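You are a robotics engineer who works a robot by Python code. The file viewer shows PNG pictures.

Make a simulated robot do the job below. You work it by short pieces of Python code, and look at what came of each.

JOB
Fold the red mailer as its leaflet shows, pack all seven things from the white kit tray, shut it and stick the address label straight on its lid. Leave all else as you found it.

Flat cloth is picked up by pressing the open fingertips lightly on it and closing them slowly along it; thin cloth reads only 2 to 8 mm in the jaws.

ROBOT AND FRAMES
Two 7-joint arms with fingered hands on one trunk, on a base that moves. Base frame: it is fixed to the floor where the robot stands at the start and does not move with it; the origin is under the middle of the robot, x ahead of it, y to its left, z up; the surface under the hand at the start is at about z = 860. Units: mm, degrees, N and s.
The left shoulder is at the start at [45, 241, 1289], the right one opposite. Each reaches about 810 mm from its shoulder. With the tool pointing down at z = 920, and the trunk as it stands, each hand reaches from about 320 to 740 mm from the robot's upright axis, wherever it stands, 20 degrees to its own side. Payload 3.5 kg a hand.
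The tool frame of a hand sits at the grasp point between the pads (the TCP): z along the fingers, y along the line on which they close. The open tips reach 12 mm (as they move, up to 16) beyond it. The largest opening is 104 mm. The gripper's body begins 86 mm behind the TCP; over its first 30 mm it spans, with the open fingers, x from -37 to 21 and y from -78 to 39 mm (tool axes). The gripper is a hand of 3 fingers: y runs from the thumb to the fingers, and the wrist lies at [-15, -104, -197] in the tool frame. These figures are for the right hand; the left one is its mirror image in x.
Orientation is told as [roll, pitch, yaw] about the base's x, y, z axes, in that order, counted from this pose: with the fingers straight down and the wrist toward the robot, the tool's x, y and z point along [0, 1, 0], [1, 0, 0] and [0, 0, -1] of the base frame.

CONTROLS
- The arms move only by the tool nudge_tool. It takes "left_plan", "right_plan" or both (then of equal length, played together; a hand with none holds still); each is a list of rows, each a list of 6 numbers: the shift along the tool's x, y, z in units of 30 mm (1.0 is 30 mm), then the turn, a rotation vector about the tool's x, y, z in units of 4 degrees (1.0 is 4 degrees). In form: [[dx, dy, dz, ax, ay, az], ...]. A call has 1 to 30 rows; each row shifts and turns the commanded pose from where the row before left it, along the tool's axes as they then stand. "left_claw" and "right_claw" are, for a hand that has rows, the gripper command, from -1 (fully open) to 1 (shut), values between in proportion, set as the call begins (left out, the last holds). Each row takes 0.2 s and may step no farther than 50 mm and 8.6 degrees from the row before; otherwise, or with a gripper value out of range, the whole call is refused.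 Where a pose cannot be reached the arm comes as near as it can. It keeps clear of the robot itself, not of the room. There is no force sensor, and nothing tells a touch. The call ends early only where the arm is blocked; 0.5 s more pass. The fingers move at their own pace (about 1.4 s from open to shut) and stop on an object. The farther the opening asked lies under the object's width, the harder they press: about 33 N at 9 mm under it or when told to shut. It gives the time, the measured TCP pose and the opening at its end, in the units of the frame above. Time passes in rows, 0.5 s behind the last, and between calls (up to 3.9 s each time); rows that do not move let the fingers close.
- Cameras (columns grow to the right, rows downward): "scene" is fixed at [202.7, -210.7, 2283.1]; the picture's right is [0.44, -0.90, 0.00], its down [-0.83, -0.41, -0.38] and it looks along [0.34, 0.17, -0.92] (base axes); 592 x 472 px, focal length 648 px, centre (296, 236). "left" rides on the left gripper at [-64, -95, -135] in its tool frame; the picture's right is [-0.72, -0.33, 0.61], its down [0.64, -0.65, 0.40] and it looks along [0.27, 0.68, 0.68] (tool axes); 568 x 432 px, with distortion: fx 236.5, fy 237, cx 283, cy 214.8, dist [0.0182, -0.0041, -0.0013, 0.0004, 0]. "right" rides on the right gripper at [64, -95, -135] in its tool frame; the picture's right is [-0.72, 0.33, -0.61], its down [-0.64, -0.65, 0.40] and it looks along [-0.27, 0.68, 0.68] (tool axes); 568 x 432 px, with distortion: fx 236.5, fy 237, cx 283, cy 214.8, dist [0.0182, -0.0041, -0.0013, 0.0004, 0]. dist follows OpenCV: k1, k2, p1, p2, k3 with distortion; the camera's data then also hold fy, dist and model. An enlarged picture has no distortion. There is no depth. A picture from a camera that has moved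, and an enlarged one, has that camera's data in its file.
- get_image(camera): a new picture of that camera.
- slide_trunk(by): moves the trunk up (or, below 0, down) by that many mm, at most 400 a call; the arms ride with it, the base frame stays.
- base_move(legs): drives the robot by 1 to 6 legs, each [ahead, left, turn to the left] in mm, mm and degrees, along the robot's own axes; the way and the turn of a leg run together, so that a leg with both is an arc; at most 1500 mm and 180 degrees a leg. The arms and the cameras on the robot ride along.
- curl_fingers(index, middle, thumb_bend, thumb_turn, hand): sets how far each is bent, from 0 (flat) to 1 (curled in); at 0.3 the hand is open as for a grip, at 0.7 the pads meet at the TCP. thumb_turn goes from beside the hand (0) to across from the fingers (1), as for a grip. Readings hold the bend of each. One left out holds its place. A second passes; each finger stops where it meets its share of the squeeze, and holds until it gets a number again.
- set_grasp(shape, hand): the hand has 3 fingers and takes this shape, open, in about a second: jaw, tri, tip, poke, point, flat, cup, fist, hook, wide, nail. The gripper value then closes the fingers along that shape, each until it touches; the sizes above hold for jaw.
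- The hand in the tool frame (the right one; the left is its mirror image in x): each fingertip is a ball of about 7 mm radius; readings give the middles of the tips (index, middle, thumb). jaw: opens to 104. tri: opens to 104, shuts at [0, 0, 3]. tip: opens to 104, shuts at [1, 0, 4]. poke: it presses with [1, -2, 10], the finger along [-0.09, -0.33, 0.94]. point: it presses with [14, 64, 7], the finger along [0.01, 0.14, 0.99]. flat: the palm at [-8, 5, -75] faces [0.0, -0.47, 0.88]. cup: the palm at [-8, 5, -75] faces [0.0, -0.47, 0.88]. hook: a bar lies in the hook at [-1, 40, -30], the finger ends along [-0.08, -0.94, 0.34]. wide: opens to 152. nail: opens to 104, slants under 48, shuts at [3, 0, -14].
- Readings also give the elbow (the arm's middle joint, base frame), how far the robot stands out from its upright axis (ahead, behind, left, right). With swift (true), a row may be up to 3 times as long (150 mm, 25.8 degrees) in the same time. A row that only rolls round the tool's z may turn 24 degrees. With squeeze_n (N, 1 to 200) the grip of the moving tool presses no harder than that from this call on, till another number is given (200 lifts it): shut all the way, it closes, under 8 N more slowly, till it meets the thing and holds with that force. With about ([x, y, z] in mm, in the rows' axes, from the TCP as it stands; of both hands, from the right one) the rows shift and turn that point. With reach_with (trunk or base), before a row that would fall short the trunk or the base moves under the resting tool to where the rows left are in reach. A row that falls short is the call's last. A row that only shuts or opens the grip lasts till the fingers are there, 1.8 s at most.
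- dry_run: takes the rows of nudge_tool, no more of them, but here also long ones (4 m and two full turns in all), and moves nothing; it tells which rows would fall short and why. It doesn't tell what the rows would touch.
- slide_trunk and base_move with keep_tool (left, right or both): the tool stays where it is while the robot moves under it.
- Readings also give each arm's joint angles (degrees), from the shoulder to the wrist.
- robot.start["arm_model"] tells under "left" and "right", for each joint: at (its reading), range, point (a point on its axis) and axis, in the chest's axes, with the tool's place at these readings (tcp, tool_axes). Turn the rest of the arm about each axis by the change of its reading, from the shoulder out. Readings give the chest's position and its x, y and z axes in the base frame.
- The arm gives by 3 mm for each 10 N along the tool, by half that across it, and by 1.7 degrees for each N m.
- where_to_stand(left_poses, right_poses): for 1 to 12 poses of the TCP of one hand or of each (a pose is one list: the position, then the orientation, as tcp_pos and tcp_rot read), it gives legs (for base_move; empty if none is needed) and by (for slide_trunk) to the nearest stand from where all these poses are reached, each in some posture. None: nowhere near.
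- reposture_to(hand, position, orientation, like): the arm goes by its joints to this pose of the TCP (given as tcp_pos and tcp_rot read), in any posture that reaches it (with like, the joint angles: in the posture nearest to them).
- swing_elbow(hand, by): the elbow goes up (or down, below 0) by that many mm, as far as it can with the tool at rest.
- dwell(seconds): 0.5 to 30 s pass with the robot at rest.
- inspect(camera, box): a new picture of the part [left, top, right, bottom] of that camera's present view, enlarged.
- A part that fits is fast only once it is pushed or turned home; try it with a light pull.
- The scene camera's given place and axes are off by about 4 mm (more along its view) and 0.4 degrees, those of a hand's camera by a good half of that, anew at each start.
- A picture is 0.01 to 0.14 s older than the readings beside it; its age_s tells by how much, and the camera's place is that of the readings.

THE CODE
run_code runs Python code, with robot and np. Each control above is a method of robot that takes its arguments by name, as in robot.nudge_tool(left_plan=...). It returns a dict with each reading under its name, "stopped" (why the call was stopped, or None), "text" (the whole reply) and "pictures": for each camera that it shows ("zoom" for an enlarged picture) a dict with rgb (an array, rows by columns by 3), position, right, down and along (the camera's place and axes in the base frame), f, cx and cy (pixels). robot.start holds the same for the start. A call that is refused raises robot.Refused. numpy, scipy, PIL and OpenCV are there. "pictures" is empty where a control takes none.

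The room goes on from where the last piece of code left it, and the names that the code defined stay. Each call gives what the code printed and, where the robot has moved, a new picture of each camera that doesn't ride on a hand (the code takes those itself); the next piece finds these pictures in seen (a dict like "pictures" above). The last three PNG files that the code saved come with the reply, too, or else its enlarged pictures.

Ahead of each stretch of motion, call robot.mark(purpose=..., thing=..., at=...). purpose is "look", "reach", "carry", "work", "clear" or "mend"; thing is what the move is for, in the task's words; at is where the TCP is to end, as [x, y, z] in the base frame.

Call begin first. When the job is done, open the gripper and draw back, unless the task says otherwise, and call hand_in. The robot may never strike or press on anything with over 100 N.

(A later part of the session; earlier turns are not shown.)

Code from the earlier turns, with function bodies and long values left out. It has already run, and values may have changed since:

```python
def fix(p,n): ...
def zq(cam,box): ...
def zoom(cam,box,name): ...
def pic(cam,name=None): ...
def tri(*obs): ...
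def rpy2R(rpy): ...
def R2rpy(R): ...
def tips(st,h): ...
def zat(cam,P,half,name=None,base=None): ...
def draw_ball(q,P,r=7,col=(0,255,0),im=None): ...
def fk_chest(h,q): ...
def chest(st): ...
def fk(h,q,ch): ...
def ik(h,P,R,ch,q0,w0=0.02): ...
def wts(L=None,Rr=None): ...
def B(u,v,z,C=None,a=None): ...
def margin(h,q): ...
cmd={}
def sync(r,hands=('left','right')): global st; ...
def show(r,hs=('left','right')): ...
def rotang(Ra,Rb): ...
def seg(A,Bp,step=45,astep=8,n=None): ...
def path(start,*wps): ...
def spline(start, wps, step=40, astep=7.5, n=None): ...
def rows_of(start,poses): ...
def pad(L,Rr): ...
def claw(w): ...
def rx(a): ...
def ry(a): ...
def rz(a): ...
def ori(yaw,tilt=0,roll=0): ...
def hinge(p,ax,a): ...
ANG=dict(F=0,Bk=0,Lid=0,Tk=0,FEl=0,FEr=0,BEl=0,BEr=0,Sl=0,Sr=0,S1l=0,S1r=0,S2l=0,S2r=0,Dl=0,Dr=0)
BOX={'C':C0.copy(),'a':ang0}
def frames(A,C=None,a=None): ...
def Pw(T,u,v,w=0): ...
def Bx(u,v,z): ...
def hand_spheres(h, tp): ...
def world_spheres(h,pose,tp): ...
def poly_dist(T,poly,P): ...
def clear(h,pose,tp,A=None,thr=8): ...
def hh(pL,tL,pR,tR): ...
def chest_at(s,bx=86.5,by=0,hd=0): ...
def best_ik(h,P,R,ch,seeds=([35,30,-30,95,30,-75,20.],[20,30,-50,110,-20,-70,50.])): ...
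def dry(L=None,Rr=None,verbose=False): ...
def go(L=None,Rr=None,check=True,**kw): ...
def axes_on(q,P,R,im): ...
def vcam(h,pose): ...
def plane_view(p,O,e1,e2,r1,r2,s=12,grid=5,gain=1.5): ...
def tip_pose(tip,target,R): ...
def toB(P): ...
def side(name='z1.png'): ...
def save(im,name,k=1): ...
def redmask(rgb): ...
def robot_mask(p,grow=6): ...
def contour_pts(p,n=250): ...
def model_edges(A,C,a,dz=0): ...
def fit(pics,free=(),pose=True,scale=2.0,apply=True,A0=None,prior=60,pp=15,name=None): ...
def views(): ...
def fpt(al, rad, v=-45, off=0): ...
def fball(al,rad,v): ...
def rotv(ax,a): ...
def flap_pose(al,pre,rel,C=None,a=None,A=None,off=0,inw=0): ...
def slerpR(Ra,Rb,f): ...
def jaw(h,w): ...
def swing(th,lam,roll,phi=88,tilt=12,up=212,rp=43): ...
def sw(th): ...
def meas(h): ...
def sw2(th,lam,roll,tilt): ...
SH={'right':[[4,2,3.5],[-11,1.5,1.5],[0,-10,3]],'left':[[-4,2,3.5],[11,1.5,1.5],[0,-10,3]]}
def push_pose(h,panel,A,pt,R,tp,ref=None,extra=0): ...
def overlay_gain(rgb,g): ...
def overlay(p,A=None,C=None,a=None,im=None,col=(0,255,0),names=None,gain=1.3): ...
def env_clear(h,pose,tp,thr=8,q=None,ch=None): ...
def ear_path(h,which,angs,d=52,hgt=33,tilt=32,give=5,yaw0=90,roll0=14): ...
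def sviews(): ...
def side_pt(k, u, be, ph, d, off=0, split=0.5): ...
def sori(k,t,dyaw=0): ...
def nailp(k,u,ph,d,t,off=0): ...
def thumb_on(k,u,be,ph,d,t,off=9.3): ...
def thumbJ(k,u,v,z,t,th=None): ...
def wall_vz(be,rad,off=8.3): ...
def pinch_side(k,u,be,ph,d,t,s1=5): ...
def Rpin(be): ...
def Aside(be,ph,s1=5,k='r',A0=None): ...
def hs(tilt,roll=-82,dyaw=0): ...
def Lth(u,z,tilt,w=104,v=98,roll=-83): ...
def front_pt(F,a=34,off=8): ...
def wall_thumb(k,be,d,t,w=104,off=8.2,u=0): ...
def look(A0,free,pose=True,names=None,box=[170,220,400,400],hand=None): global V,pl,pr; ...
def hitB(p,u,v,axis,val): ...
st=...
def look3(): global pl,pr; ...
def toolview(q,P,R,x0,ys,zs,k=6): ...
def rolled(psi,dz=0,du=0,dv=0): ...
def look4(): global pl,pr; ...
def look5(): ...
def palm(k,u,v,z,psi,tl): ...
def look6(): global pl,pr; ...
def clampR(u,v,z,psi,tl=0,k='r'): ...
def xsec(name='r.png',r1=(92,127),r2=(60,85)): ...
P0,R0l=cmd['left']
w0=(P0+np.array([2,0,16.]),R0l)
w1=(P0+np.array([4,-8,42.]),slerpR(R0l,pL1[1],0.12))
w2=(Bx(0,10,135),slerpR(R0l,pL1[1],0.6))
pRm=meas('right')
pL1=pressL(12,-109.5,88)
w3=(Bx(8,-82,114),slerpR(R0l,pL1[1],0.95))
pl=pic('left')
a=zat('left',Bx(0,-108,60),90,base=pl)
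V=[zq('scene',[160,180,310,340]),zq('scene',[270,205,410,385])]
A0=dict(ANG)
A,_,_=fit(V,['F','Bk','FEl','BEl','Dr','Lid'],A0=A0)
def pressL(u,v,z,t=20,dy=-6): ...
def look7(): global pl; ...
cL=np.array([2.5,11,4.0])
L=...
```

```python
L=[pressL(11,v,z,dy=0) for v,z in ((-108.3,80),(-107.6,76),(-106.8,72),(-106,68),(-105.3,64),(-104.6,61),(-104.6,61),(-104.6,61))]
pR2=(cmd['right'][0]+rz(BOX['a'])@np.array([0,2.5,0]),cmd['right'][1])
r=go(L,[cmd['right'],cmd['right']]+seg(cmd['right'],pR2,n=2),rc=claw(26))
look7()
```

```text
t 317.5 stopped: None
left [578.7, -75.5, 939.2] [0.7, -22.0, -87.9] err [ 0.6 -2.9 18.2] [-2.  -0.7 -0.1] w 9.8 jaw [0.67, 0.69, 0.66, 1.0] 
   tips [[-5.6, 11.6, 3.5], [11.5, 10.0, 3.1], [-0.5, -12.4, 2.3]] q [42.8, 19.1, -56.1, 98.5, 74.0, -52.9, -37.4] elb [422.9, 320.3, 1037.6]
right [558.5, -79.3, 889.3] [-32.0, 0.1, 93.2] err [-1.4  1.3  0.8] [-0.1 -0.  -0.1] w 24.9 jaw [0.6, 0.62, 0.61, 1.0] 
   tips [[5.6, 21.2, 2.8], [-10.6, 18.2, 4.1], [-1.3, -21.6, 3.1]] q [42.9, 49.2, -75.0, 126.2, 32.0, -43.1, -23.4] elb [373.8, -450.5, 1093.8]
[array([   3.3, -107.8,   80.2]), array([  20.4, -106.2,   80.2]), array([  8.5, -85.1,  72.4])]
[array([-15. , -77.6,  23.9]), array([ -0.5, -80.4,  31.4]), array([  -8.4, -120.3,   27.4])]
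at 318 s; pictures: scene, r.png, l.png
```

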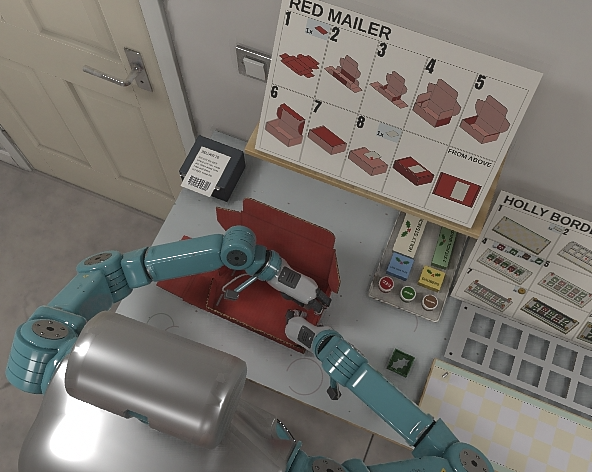

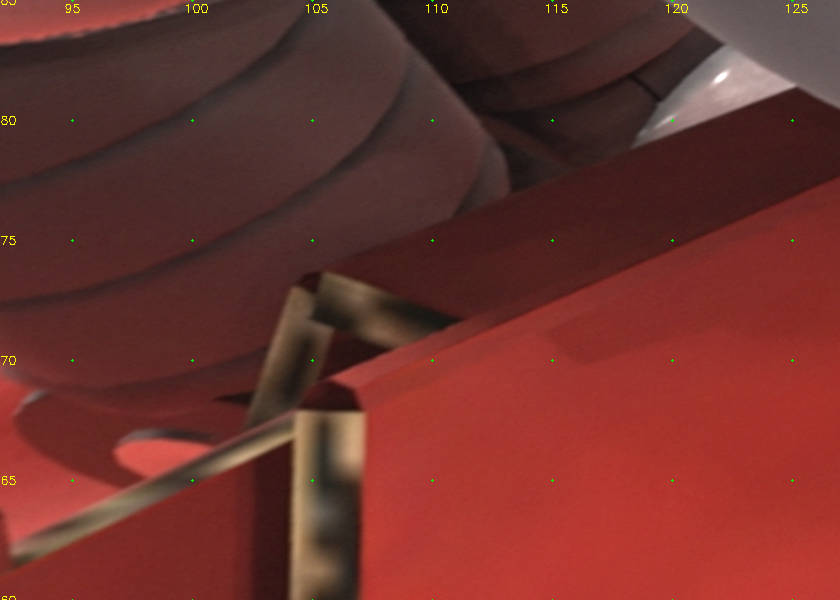

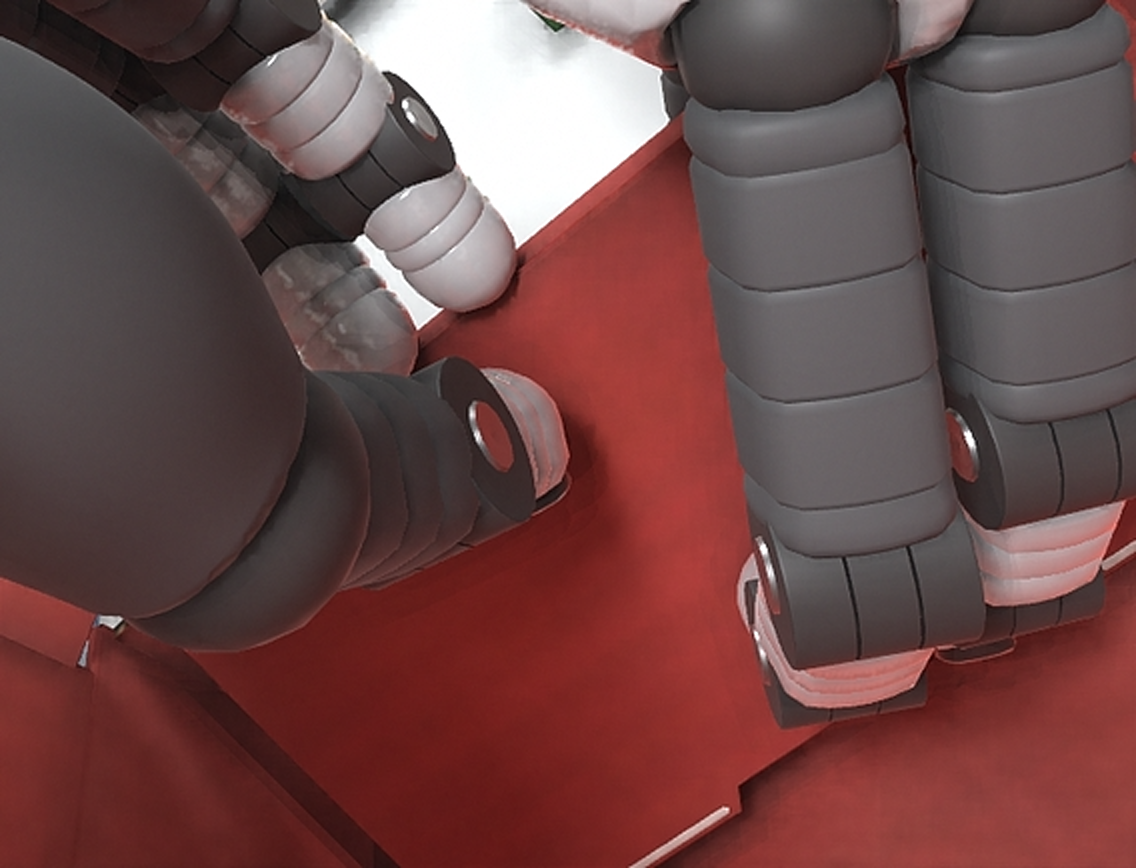

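```python
L=[pressL(11,v,z,dy=0) for v,z in ((-104.6,59.5),(-104.6,58),(-104.6,57))]
r=go(L+[L[-1]]*17,None)
look7()
```

```text
t 322.1 stopped: None
left [579.0, -75.8, 939.7] [0.7, -22.4, -87.8] err [ 0.9 -3.2 22.7] [-2.4 -0.8 -0. ] w 8.4 jaw [0.68, 0.69, 0.66, 1.0] 
   tips [[-7.0, 10.0, 4.7], [10.7, 8.5, 4.2], [-0.5, -12.4, 2.3]] q [42.6, 19.2, -55.9, 98.3, 74.4, -52.6, -37.8] elb [424.8, 319.1, 1035.7]
[array([   2.2, -107.1,   79.1]), array([  19.9, -105.6,   79.2]), array([  8.8, -85.5,  72.8])]
[array([-14.6, -78.9,  23. ]), array([ -0.6, -78.9,  32.1]), array([  -9.4, -119.8,   27.4])]
at 322 s; pictures: scene, r.png, l.png
```

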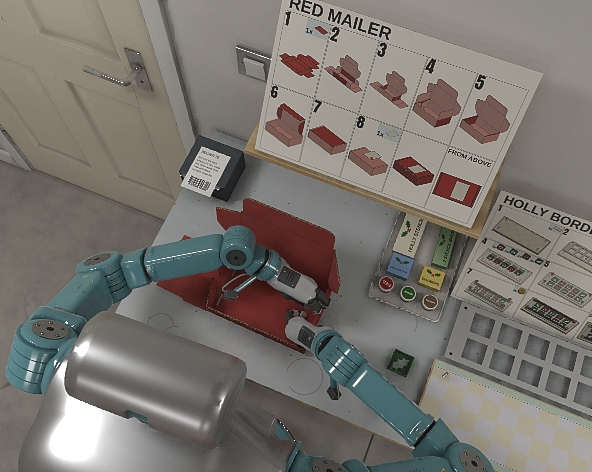

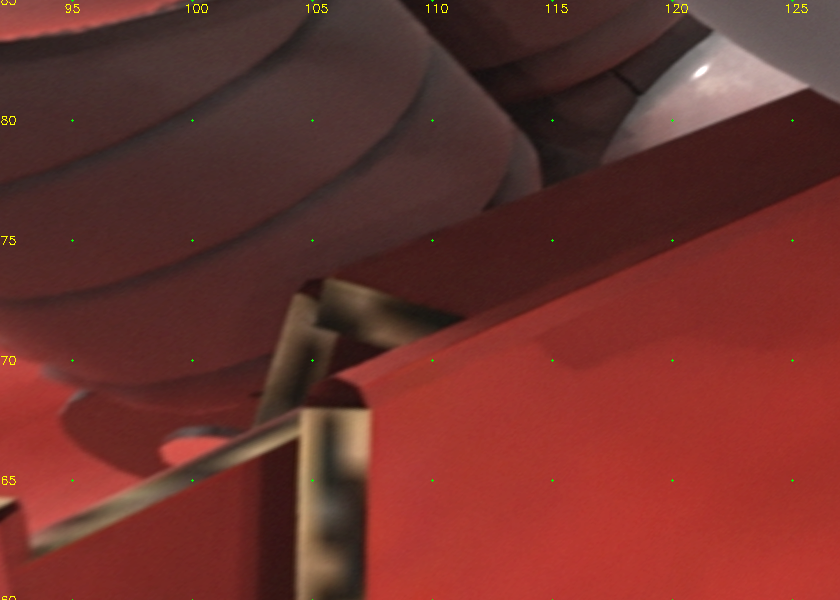

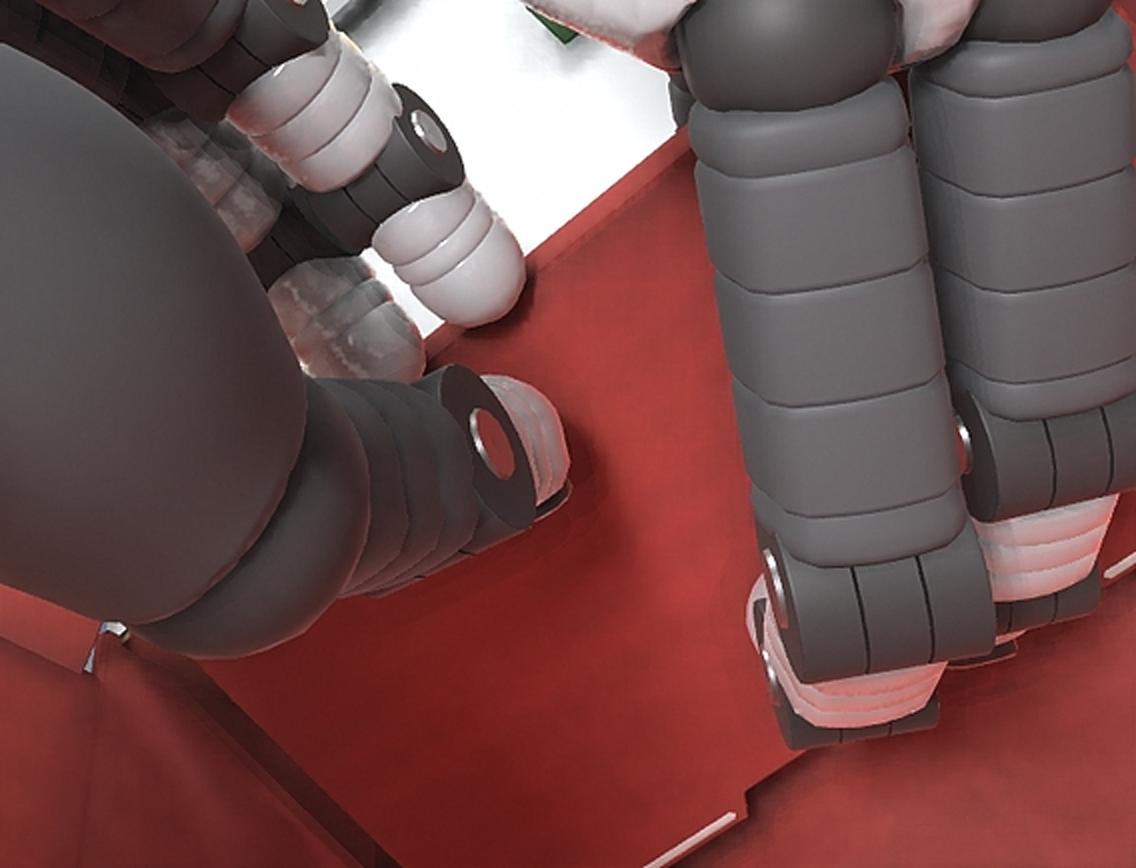

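```python
pR3=(cmd['right'][0]+rz(BOX['a'])@np.array([0,-21,-3]),cmd['right'][1])
robot.mark(purpose='work',thing='tabs of the right inner panel',at=[float(x) for x in pR3[0].round()])
r=go(None,seg(cmd['right'],pR3,n=7)+[pR3]*2)
def look8():
    global pl,qt
    xsec(); pl=pic('left'); qt=zat('left',Bx(40,-108,4),32,base=pl); save(np.clip(qt['rgb']*1.2,0,255).astype(np.uint8),'l.png',2)
    show(st,['left'])
    for h in ('left','right'): print([toB(t).round(1) for t in tips(st,h)])
look8()
```

```text
t 324.4 stopped: None
right [557.4, -96.8, 888.1] [-32.1, -0.4, 93.4] err [-3.4  4.8  2.6] [ 0.4 -0.1  0.1] w 25.8 jaw [0.57, 0.58, 0.6, 1.0] 
   tips [[6.2, 23.2, 5.2], [-10.9, 21.9, 4.1], [-0.4, -20.9, 2.8]] q [42.8, 52.8, -75.3, 126.4, 34.1, -39.4, -25.2] elb [363.3, -463.6, 1103.7]
t 324.4 stopped: None
left [579.1, -75.8, 939.3] [0.4, -22.6, -87.5] err [ 1.  -3.2 22.3] [-2.6 -0.5  0.2] w 8.3 jaw [0.67, 0.67, 0.66, 1.0] 
   tips [[-5.2, 11.5, 4.5], [10.8, 9.8, 3.3], [-0.5, -12.4, 2.3]] q [42.5, 19.0, -55.9, 98.1, 74.7, -52.4, -38.0] elb [422.2, 317.9, 1036.6]
[array([   4.2, -108.5,   79.5]), array([  20.1, -106.4,   80.1]), array([  8.8, -85.5,  72.4])]
[array([-16.1, -92.9,  20.6]), array([ -2.2, -94.1,  30.6]), array([ -11.1, -137. ,   25.8])]
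at 325 s; pictures: scene, r.png, l.png
```

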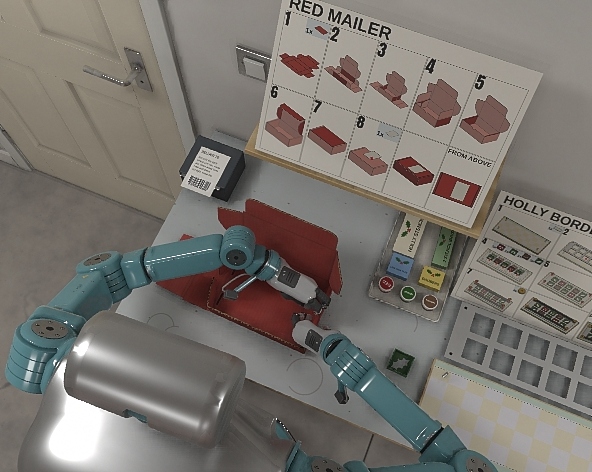

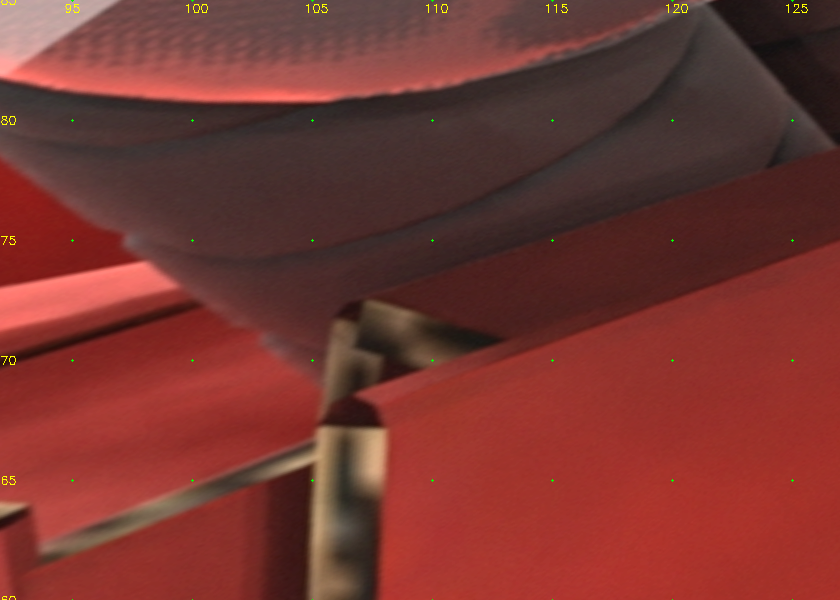

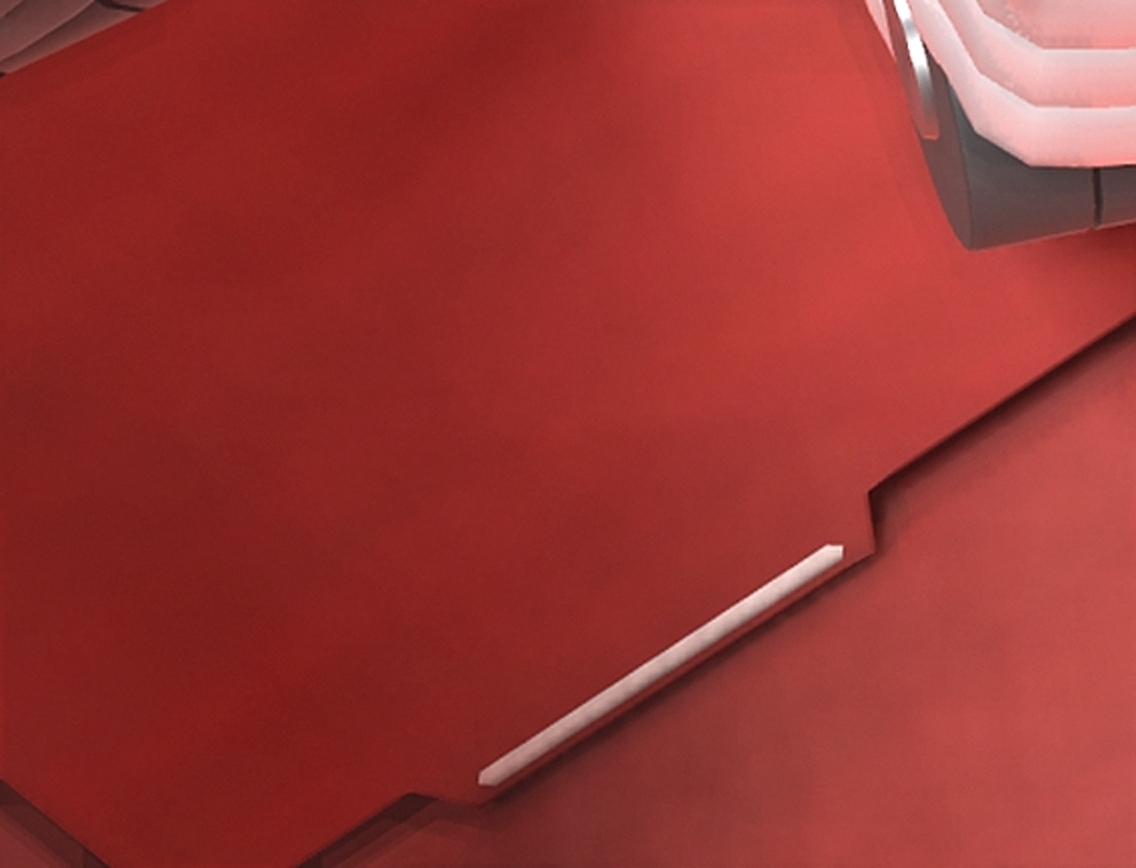

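```python
pR4=(cmd['right'][0]+rz(BOX['a'])@np.array([0,10,0]),cmd['right'][1])
L=[pressL(11,v,z,dy=0) for v,z in ((-105.3,62),(-106,67))]
r=go(L+[L[-1]]*12,seg(cmd['right'],pR4,n=2),rc=1)
look8()
```

```text
t 327.5 stopped: None
left [579.4, -74.9, 940.0] [0.1, -21.3, -87.5] err [ 1.2 -0.9 13. ] [-1.3 -0.1  0.1] w 8.4 jaw [0.66, 0.66, 0.66, 1.0] 
   tips [[-5.2, 11.5, 4.5], [11.3, 12.3, 3.5], [-0.5, -12.4, 2.3]] q [43.2, 19.0, -56.2, 98.6, 73.6, -53.6, -36.2] elb [424.4, 319.0, 1041.1]
right [558.4, -93.5, 884.3] [-31.8, 0.3, 93.0] err [-2.  -1.9 -1.2] [-0.3  0.2 -0.3] w 12.7 jaw [0.67, 0.67, 0.69, 1.0] 
   tips [[5.7, 12.9, 1.8], [-10.8, 13.1, 0.8], [0.1, -4.9, 0.9]] q [42.7, 51.5, -75.2, 126.0, 33.2, -41.0, -24.6] elb [366.1, -459.1, 1098.7]
t 327.5 stopped: None
left [579.4, -74.9, 940.0] [0.1, -21.3, -87.5] err [ 1.2 -0.9 13. ] [-1.3 -0.1  0.1] w 8.4 jaw [0.66, 0.66, 0.66, 1.0] 
   tips [[-5.2, 11.5, 4.5], [11.3, 12.3, 3.5], [-0.5, -12.4, 2.3]] q [43.2, 19.0, -56.2, 98.6, 73.6, -53.6, -36.2] elb [424.4, 319.0, 1041.1]
[array([   4.5, -107.6,   80. ]), array([  21. , -107.9,   81.2]), array([  9.2, -84.5,  73.4])]
[array([ -16.1, -100. ,   19.7]), array([ -2.7, -99.7,  29.2]), array([ -11.7, -117.8,   23.5])]
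at 328 s; pictures: scene, r.png, l.png
```

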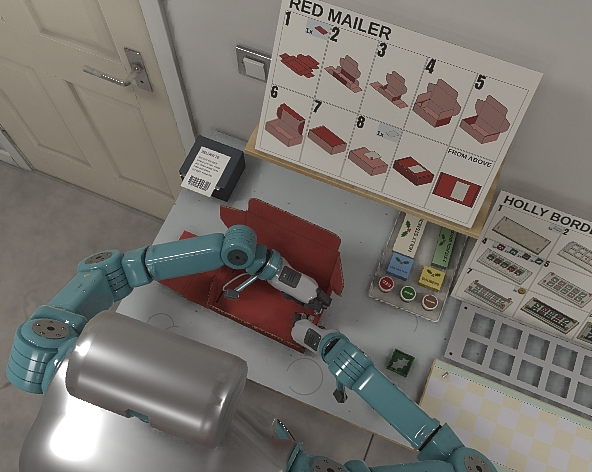

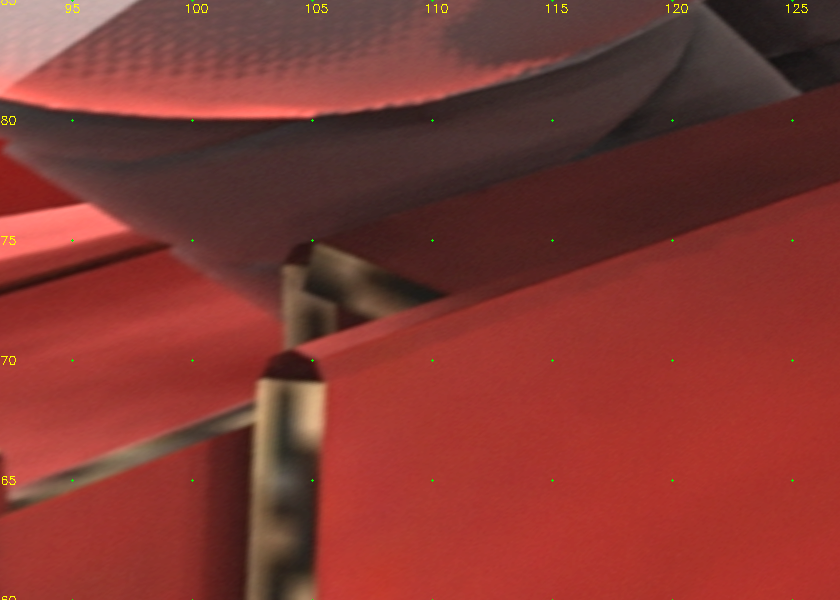

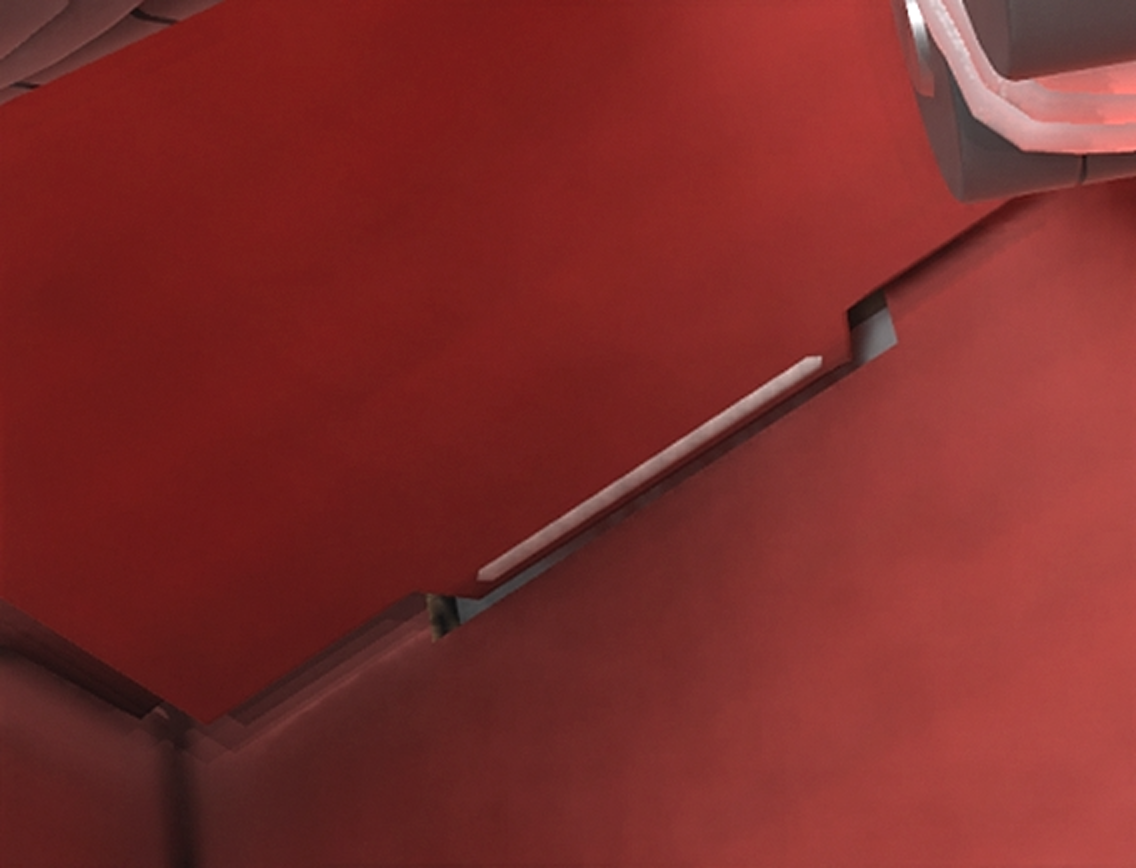

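```python
r=go(None,[cmd['right']],squeeze_n=7,quiet=True)
L=[pressL(11,v,z,dy=0) for v,z in ((-105.6,63),(-105.2,60),(-105,57.5))]
r=go(L+[L[-1]]*12,None)
look8(); im0=qt['rgb'].copy()
r=robot.dwell(seconds=10); st=r
look8(); save(np.clip(np.hstack([im0,qt['rgb']])*1.2,0,255).astype(np.uint8),'l.png',1.5)
```

```text
t 331.8 stopped: None
left [578.9, -76.6, 939.5] [-0.2, -22.2, -87.4] err [ 0.7 -3.6 22. ] [-2.2  0.1  0.1] w 10.2 jaw [0.69, 0.68, 0.66, 1.0] 
   tips [[-5.4, 10.4, 3.0], [11.6, 11.5, 3.1], [-0.5, -12.4, 2.3]] q [42.7, 19.0, -55.9, 98.0, 74.8, -52.9, -37.6] elb [423.6, 315.0, 1036.4]
t 331.8 stopped: None
left [578.9, -76.6, 939.5] [-0.2, -22.2, -87.4] err [ 0.7 -3.6 22. ] [-2.2  0.1  0.1] w 10.2 jaw [0.69, 0.68, 0.66, 1.0] 
   tips [[-5.4, 10.4, 3.0], [11.6, 11.5, 3.1], [-0.5, -12.4, 2.3]] q [42.7, 19.0, -55.9, 98.0, 74.8, -52.9, -37.6] elb [423.6, 315.0, 1036.4]
[array([   3.7, -107.7,   80.7]), array([  20.7, -108.7,   80.9]), array([  8.5, -86.3,  72.7])]
[array([-15.4, -99.6,  18.7]), array([ -1.5, -98.8,  28.9]), array([ -10.9, -120.7,   22.9])]
t 341.8 stopped: None
left [578.8, -76.4, 938.2] [0.0, -22.3, -87.4] err [ 0.6 -3.4 20.7] [-2.3 -0.1  0.1] w 10.6 jaw [0.69, 0.68, 0.66, 1.0] 
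   tips [[-6.1, 10.7, 2.4], [11.6, 11.5, 3.1], [-0.5, -12.4, 2.3]] q [42.7, 19.0, -55.9, 97.9, 74.7, -52.8, -37.7] elb [423.6, 315.0, 1036.4]
[array([   2.9, -107.5,   80. ]), array([  20.6, -108.5,   79.7]), array([  8.5, -86.1,  71.4])]
[array([-15.1, -99.3,  18.9]), array([ -1.2, -98.5,  29.1]), array([ -10.6, -120.4,   23.1])]
at 342 s; pictures: scene, r.png, l.png
```

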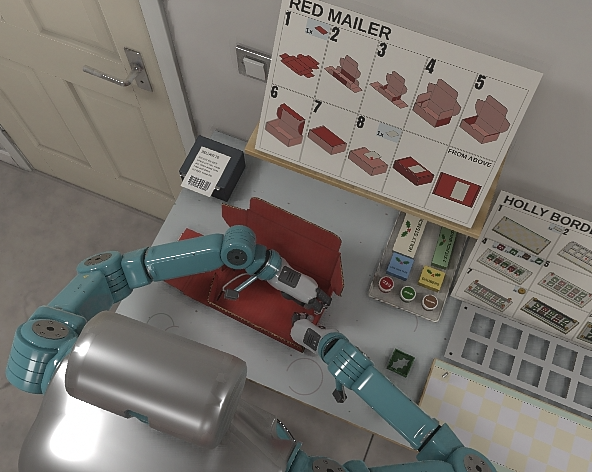

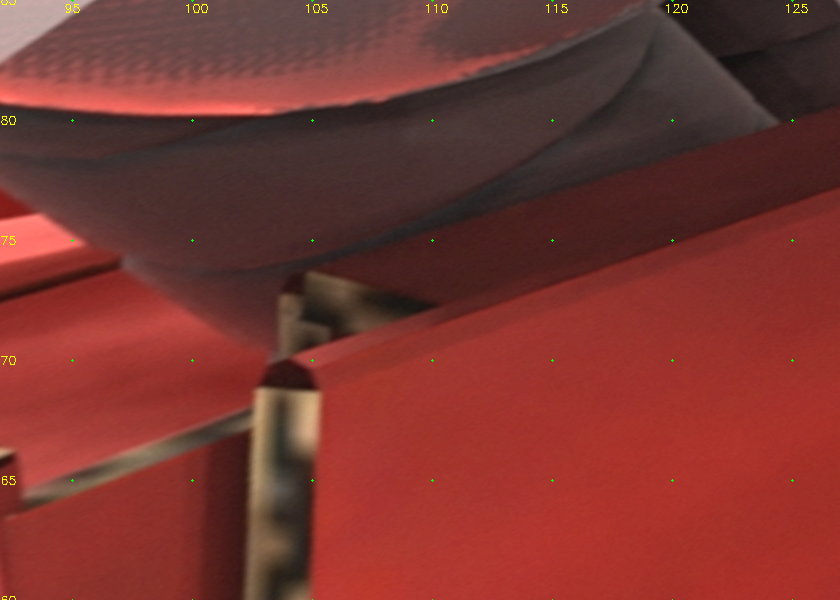

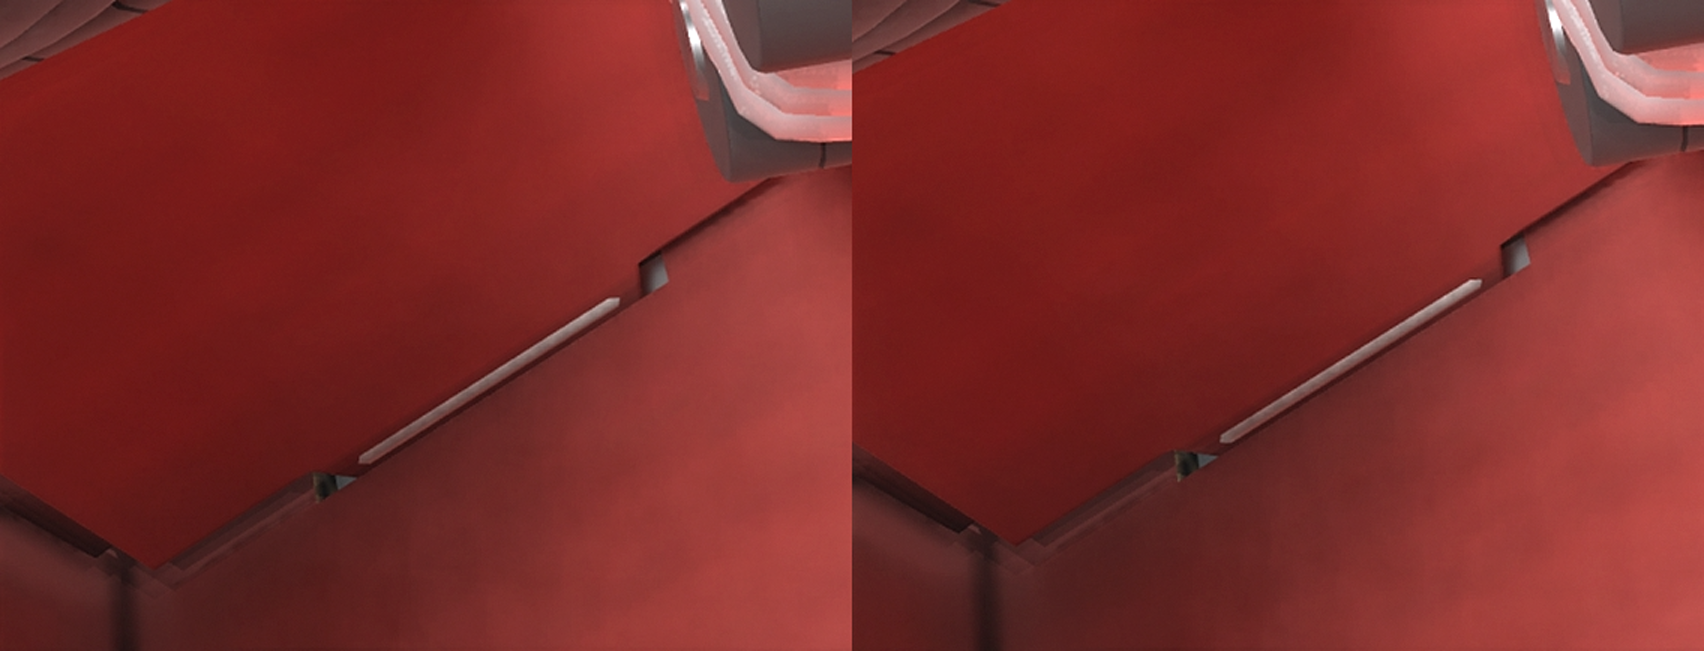

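```python
V=[zq('scene',[160,180,310,340]),zq('scene',[270,205,410,385])]
A0=dict(ANG); A0.update(F=83,Bk=83,FEl=75,BEl=90,S1r=75,S2r=104,Sr=90.5)
A,_,_=fit(V,['F','Bk','FEl','Dr','Lid'],A0=A0)
save(overlay(zq('scene',[180,200,400,376]),A),'s.png',2)
q=zat('right',Bx(-74,-113,45),75); save(np.clip(q['rgb']*1.3,0,255).astype(np.uint8),'r.png',2)
q=zat('left',Bx(72,-111,50),60); save(np.clip(q['rgb']*1.5,0,255).astype(np.uint8),'l.png',2)
```

```text
fit C [572.3  16.7] a -0.86 {'F': np.float64(83.9), 'Bk': np.float64(83.5), 'FEl': np.float64(64.3), 'Dr': np.float64(56.1), 'Lid': np.float64(0.8)} med 0.52 in 0.76
at 342 s; pictures: s.png, r.png, l.png
```

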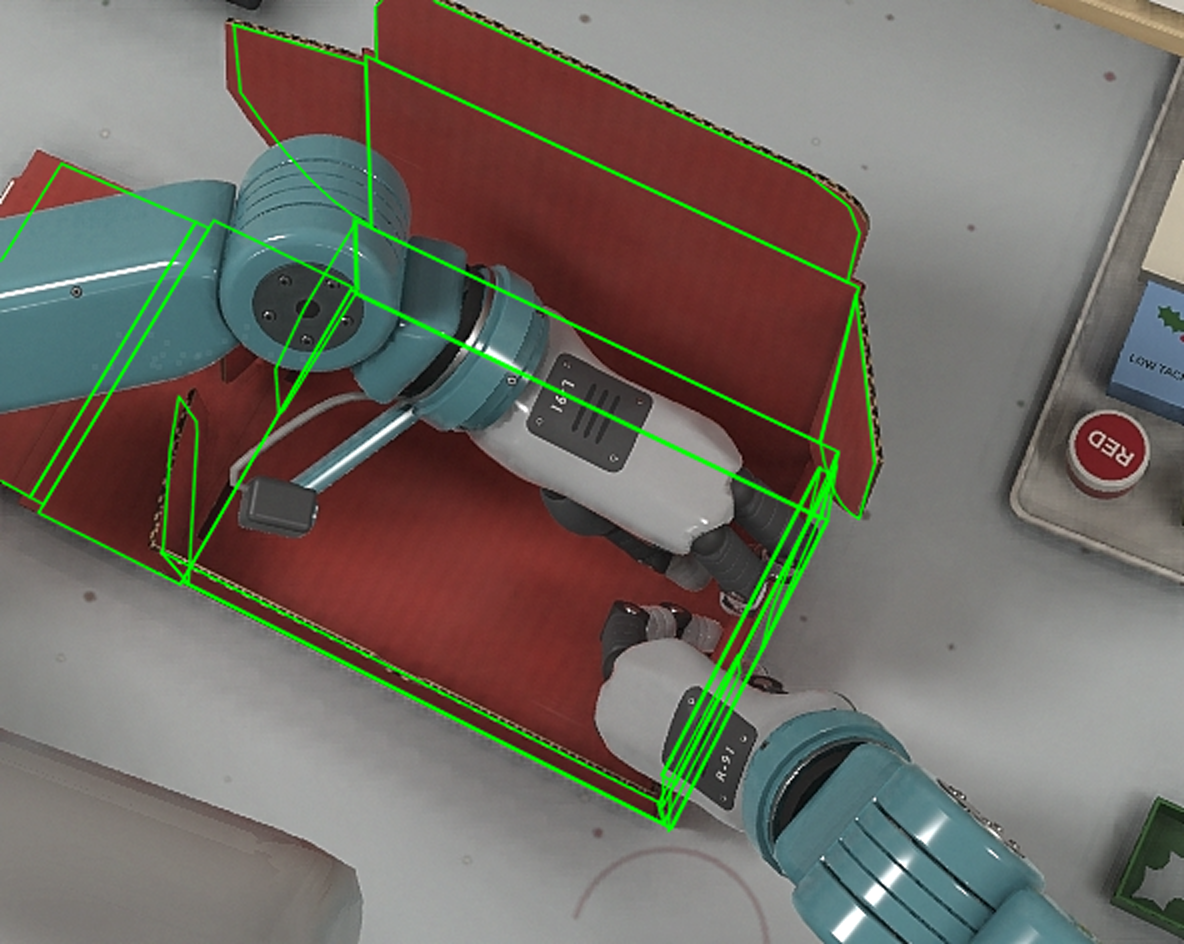

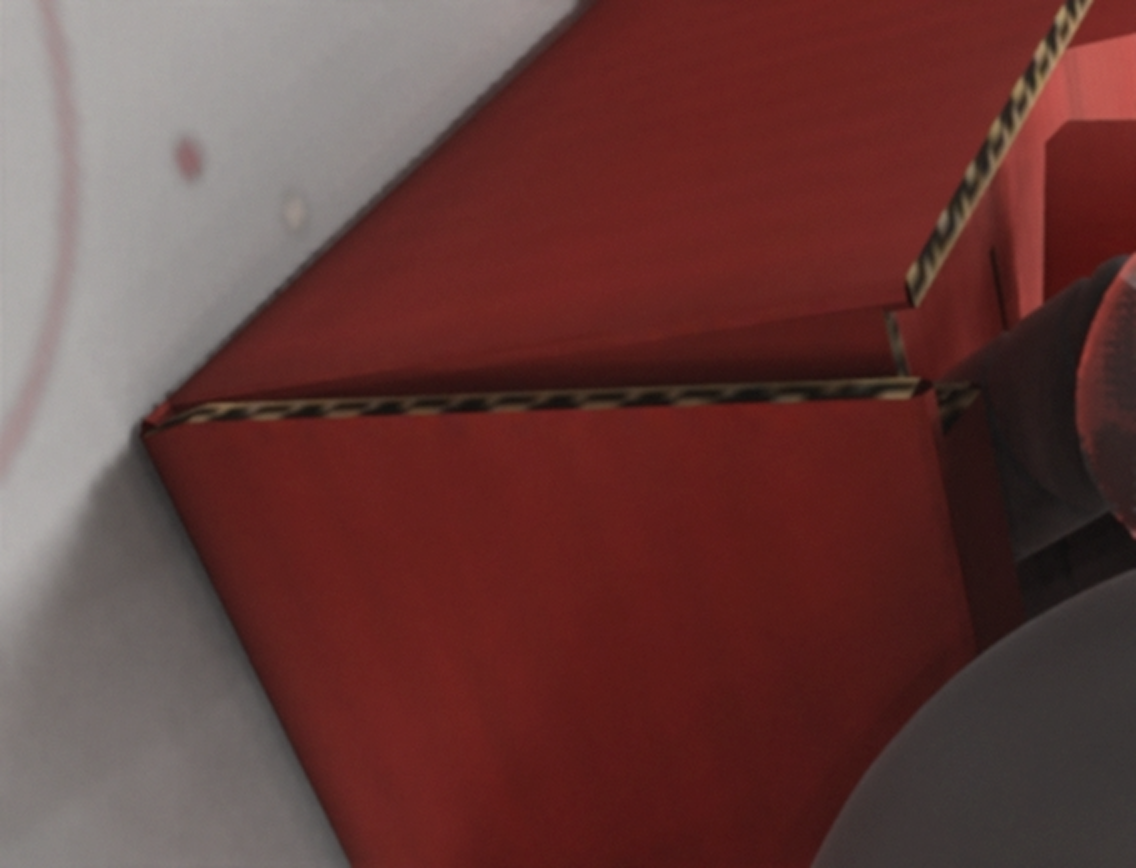

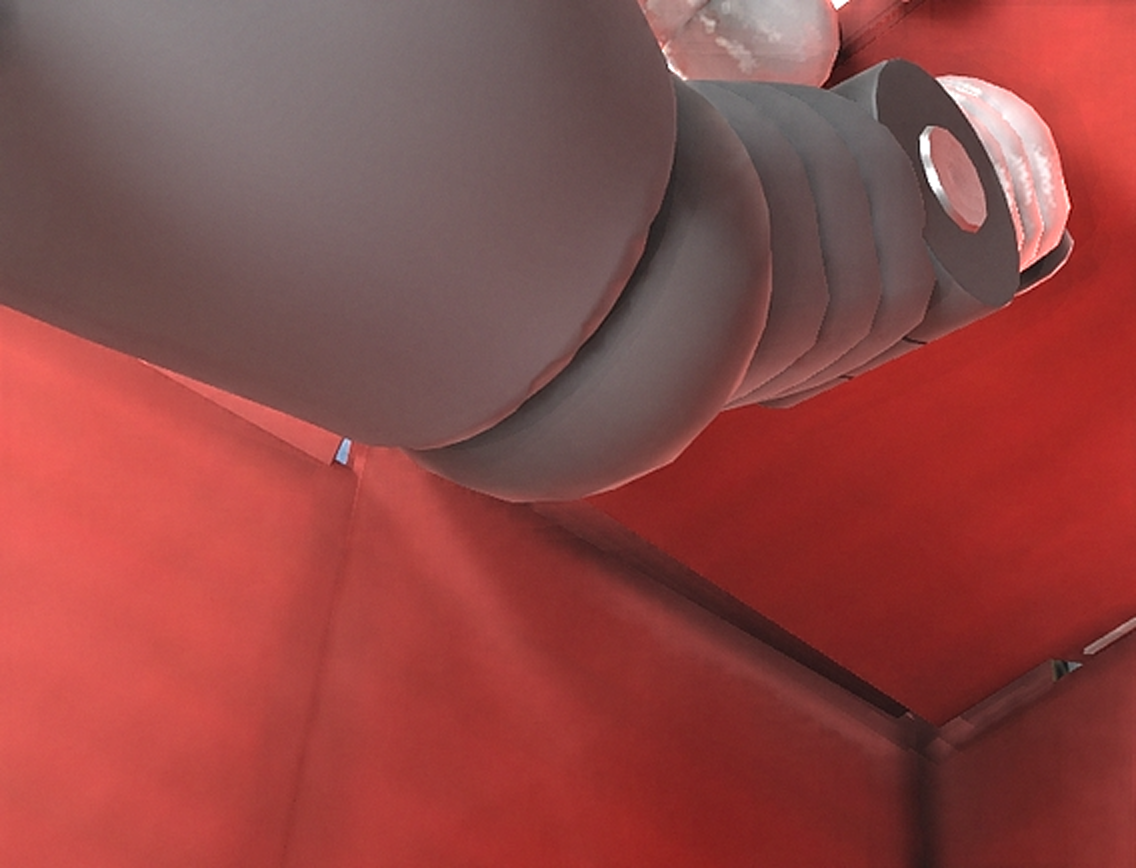

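```python
BOX['C']=np.array([572.0,19.0]); BOX['a']=-0.5
P0,R0_=cmd['left']
L=[(P0+np.array([0,dy,dz]),R0_) for dy,dz in ((-0.7,6),(-1.5,12),(-2.3,18),(-3,24),(-3,30),(-3,30))]
robot.mark(purpose='clear',thing='top fold of the right side wall',at=[float(x) for x in L[-1][0].round()])
r=go(L,None)
look8()
```

```text
t 343.9 stopped: None
left [580.2, -76.2, 947.9] [-0.3, -20.1, -87.5] err [ 2.  -0.2  0.4] [-0.1  0.3 -0.1] w 8.5 jaw [0.67, 0.67, 0.66, 1.0] 
   tips [[-6.5, 11.2, 3.2], [10.2, 11.0, 4.1], [-0.5, -12.4, 2.3]] q [44.6, 18.5, -56.4, 99.3, 72.7, -55.5, -33.6] elb [430.2, 313.2, 1041.5]
t 343.9 stopped: None
left [580.2, -76.2, 947.9] [-0.3, -20.1, -87.5] err [ 2.  -0.2  0.4] [-0.1  0.3 -0.1] w 8.5 jaw [0.67, 0.67, 0.66, 1.0] 
   tips [[-6.5, 11.2, 3.2], [10.2, 11.0, 4.1], [-0.5, -12.4, 2.3]] q [44.6, 18.5, -56.4, 99.3, 72.7, -55.5, -33.6] elb [430.2, 313.2, 1041.5]
[array([   3.1, -107.1,   88.8]), array([  19.8, -106.3,   87.8]), array([  8. , -84.3,  81.5])]
[array([-17.2, -93.9,  18.8]), array([ -2.1, -95.2,  28.6]), array([ -12.5, -115.1,   23.3])]
at 344 s; pictures: scene, r.png, l.png
```

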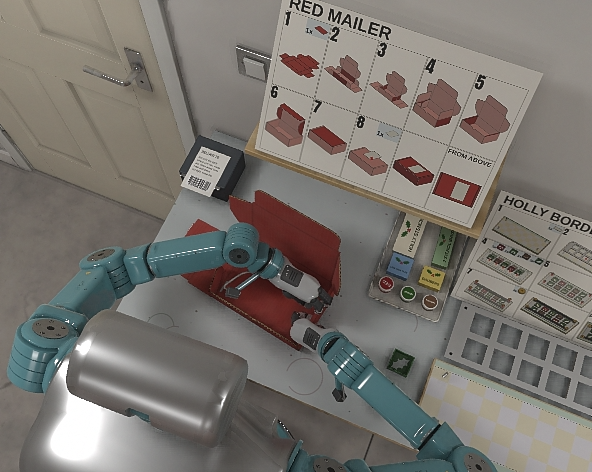

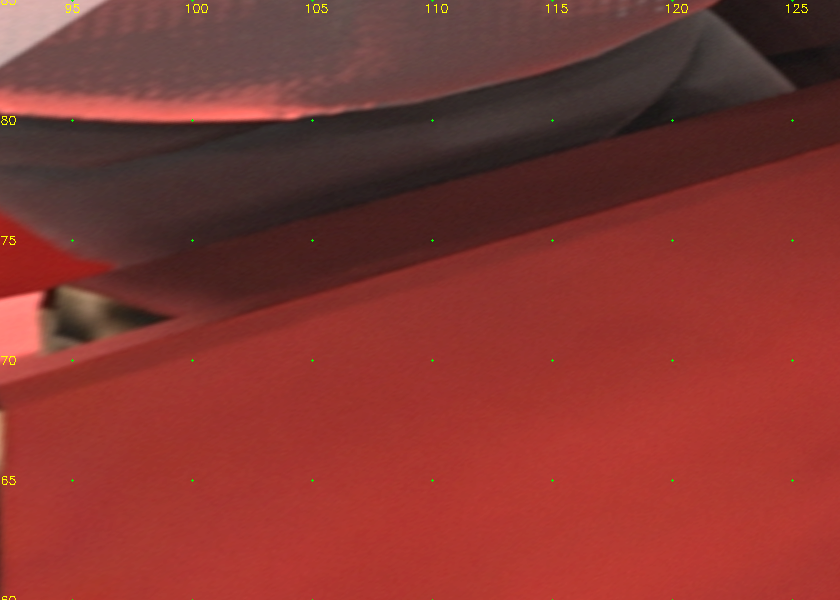

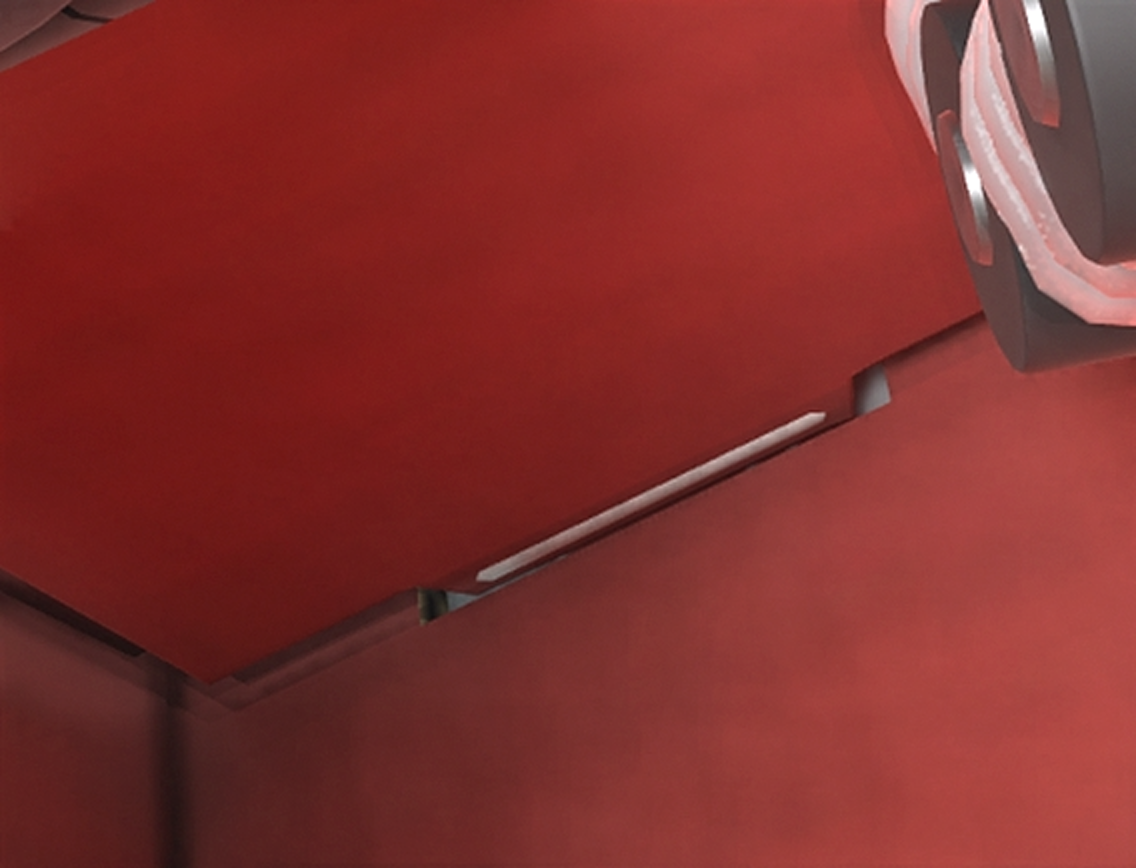

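```python
robot.mark(purpose='clear',thing='right inner panel of the red mailer',at=[float(x) for x in cmd['right'][0].round()])
r=go(None,[cmd['right']]*5,rc=claw(30),squeeze_n=200)
V=[zq('scene',[160,160,310,340]),zq('scene',[270,205,410,385])]
A0=dict(ANG); A0.update(F=84,Bk=83.5,FEl=70,BEl=85,S1r=75,S2r=104,Sr=90)
BOX['C']=np.array([585.0,19.0]); BOX['a']=-7
A,_,_=fit(V,['F','Bk','FEl','Dr','Lid'],A0=A0)
save(overlay(zq('scene',[170,180,400,376]),A),'s.png',2)
look8()
```

```text
t 345.9 stopped: None
right [558.1, -90.8, 885.2] [-31.9, 0.0, 93.1] err [-2.3  0.8 -0.3] [-0.   0.1 -0.2] w 28.3 jaw [0.59, 0.58, 0.6, 1.0] 
   tips [[4.9, 22.1, 4.3], [-10.9, 22.5, 4.3], [-0.2, -22.8, 2.8]] q [42.7, 51.2, -75.1, 126.2, 33.0, -41.2, -24.5] elb [368.7, -456.1, 1096.2]
fit C [583.3  24.3] a -6.05 {'F': np.float64(83.8), 'Bk': np.float64(85.1), 'FEl': np.float64(53.8), 'Dr': np.float64(56.8), 'Lid': np.float64(-1.3)} med 0.38 in 0.84
t 345.9 stopped: None
left [580.1, -76.3, 947.6] [-0.3, -20.1, -87.5] err [ 1.9 -0.3  0.1] [-0.1  0.3 -0.1] w 8.5 jaw [0.67, 0.67, 0.66, 1.0] 
   tips [[-6.5, 11.2, 3.2], [10.2, 11.0, 4.1], [-0.5, -12.4, 2.3]] q [44.6, 18.5, -56.4, 99.3, 72.7, -55.5, -33.6] elb [430.2, 313.2, 1041.5]
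[array([   2.7, -112.9,   88.5]), array([  19.2, -110.5,   87.5]), array([  5.3, -89.8,  81.2])]
[array([-18.3, -95.6,  19. ]), array([ -5.1, -93.1,  27.3]), array([  -7.7, -139.4,   22.9])]
at 346 s; pictures: scene, s.png, r.png, l.png
```

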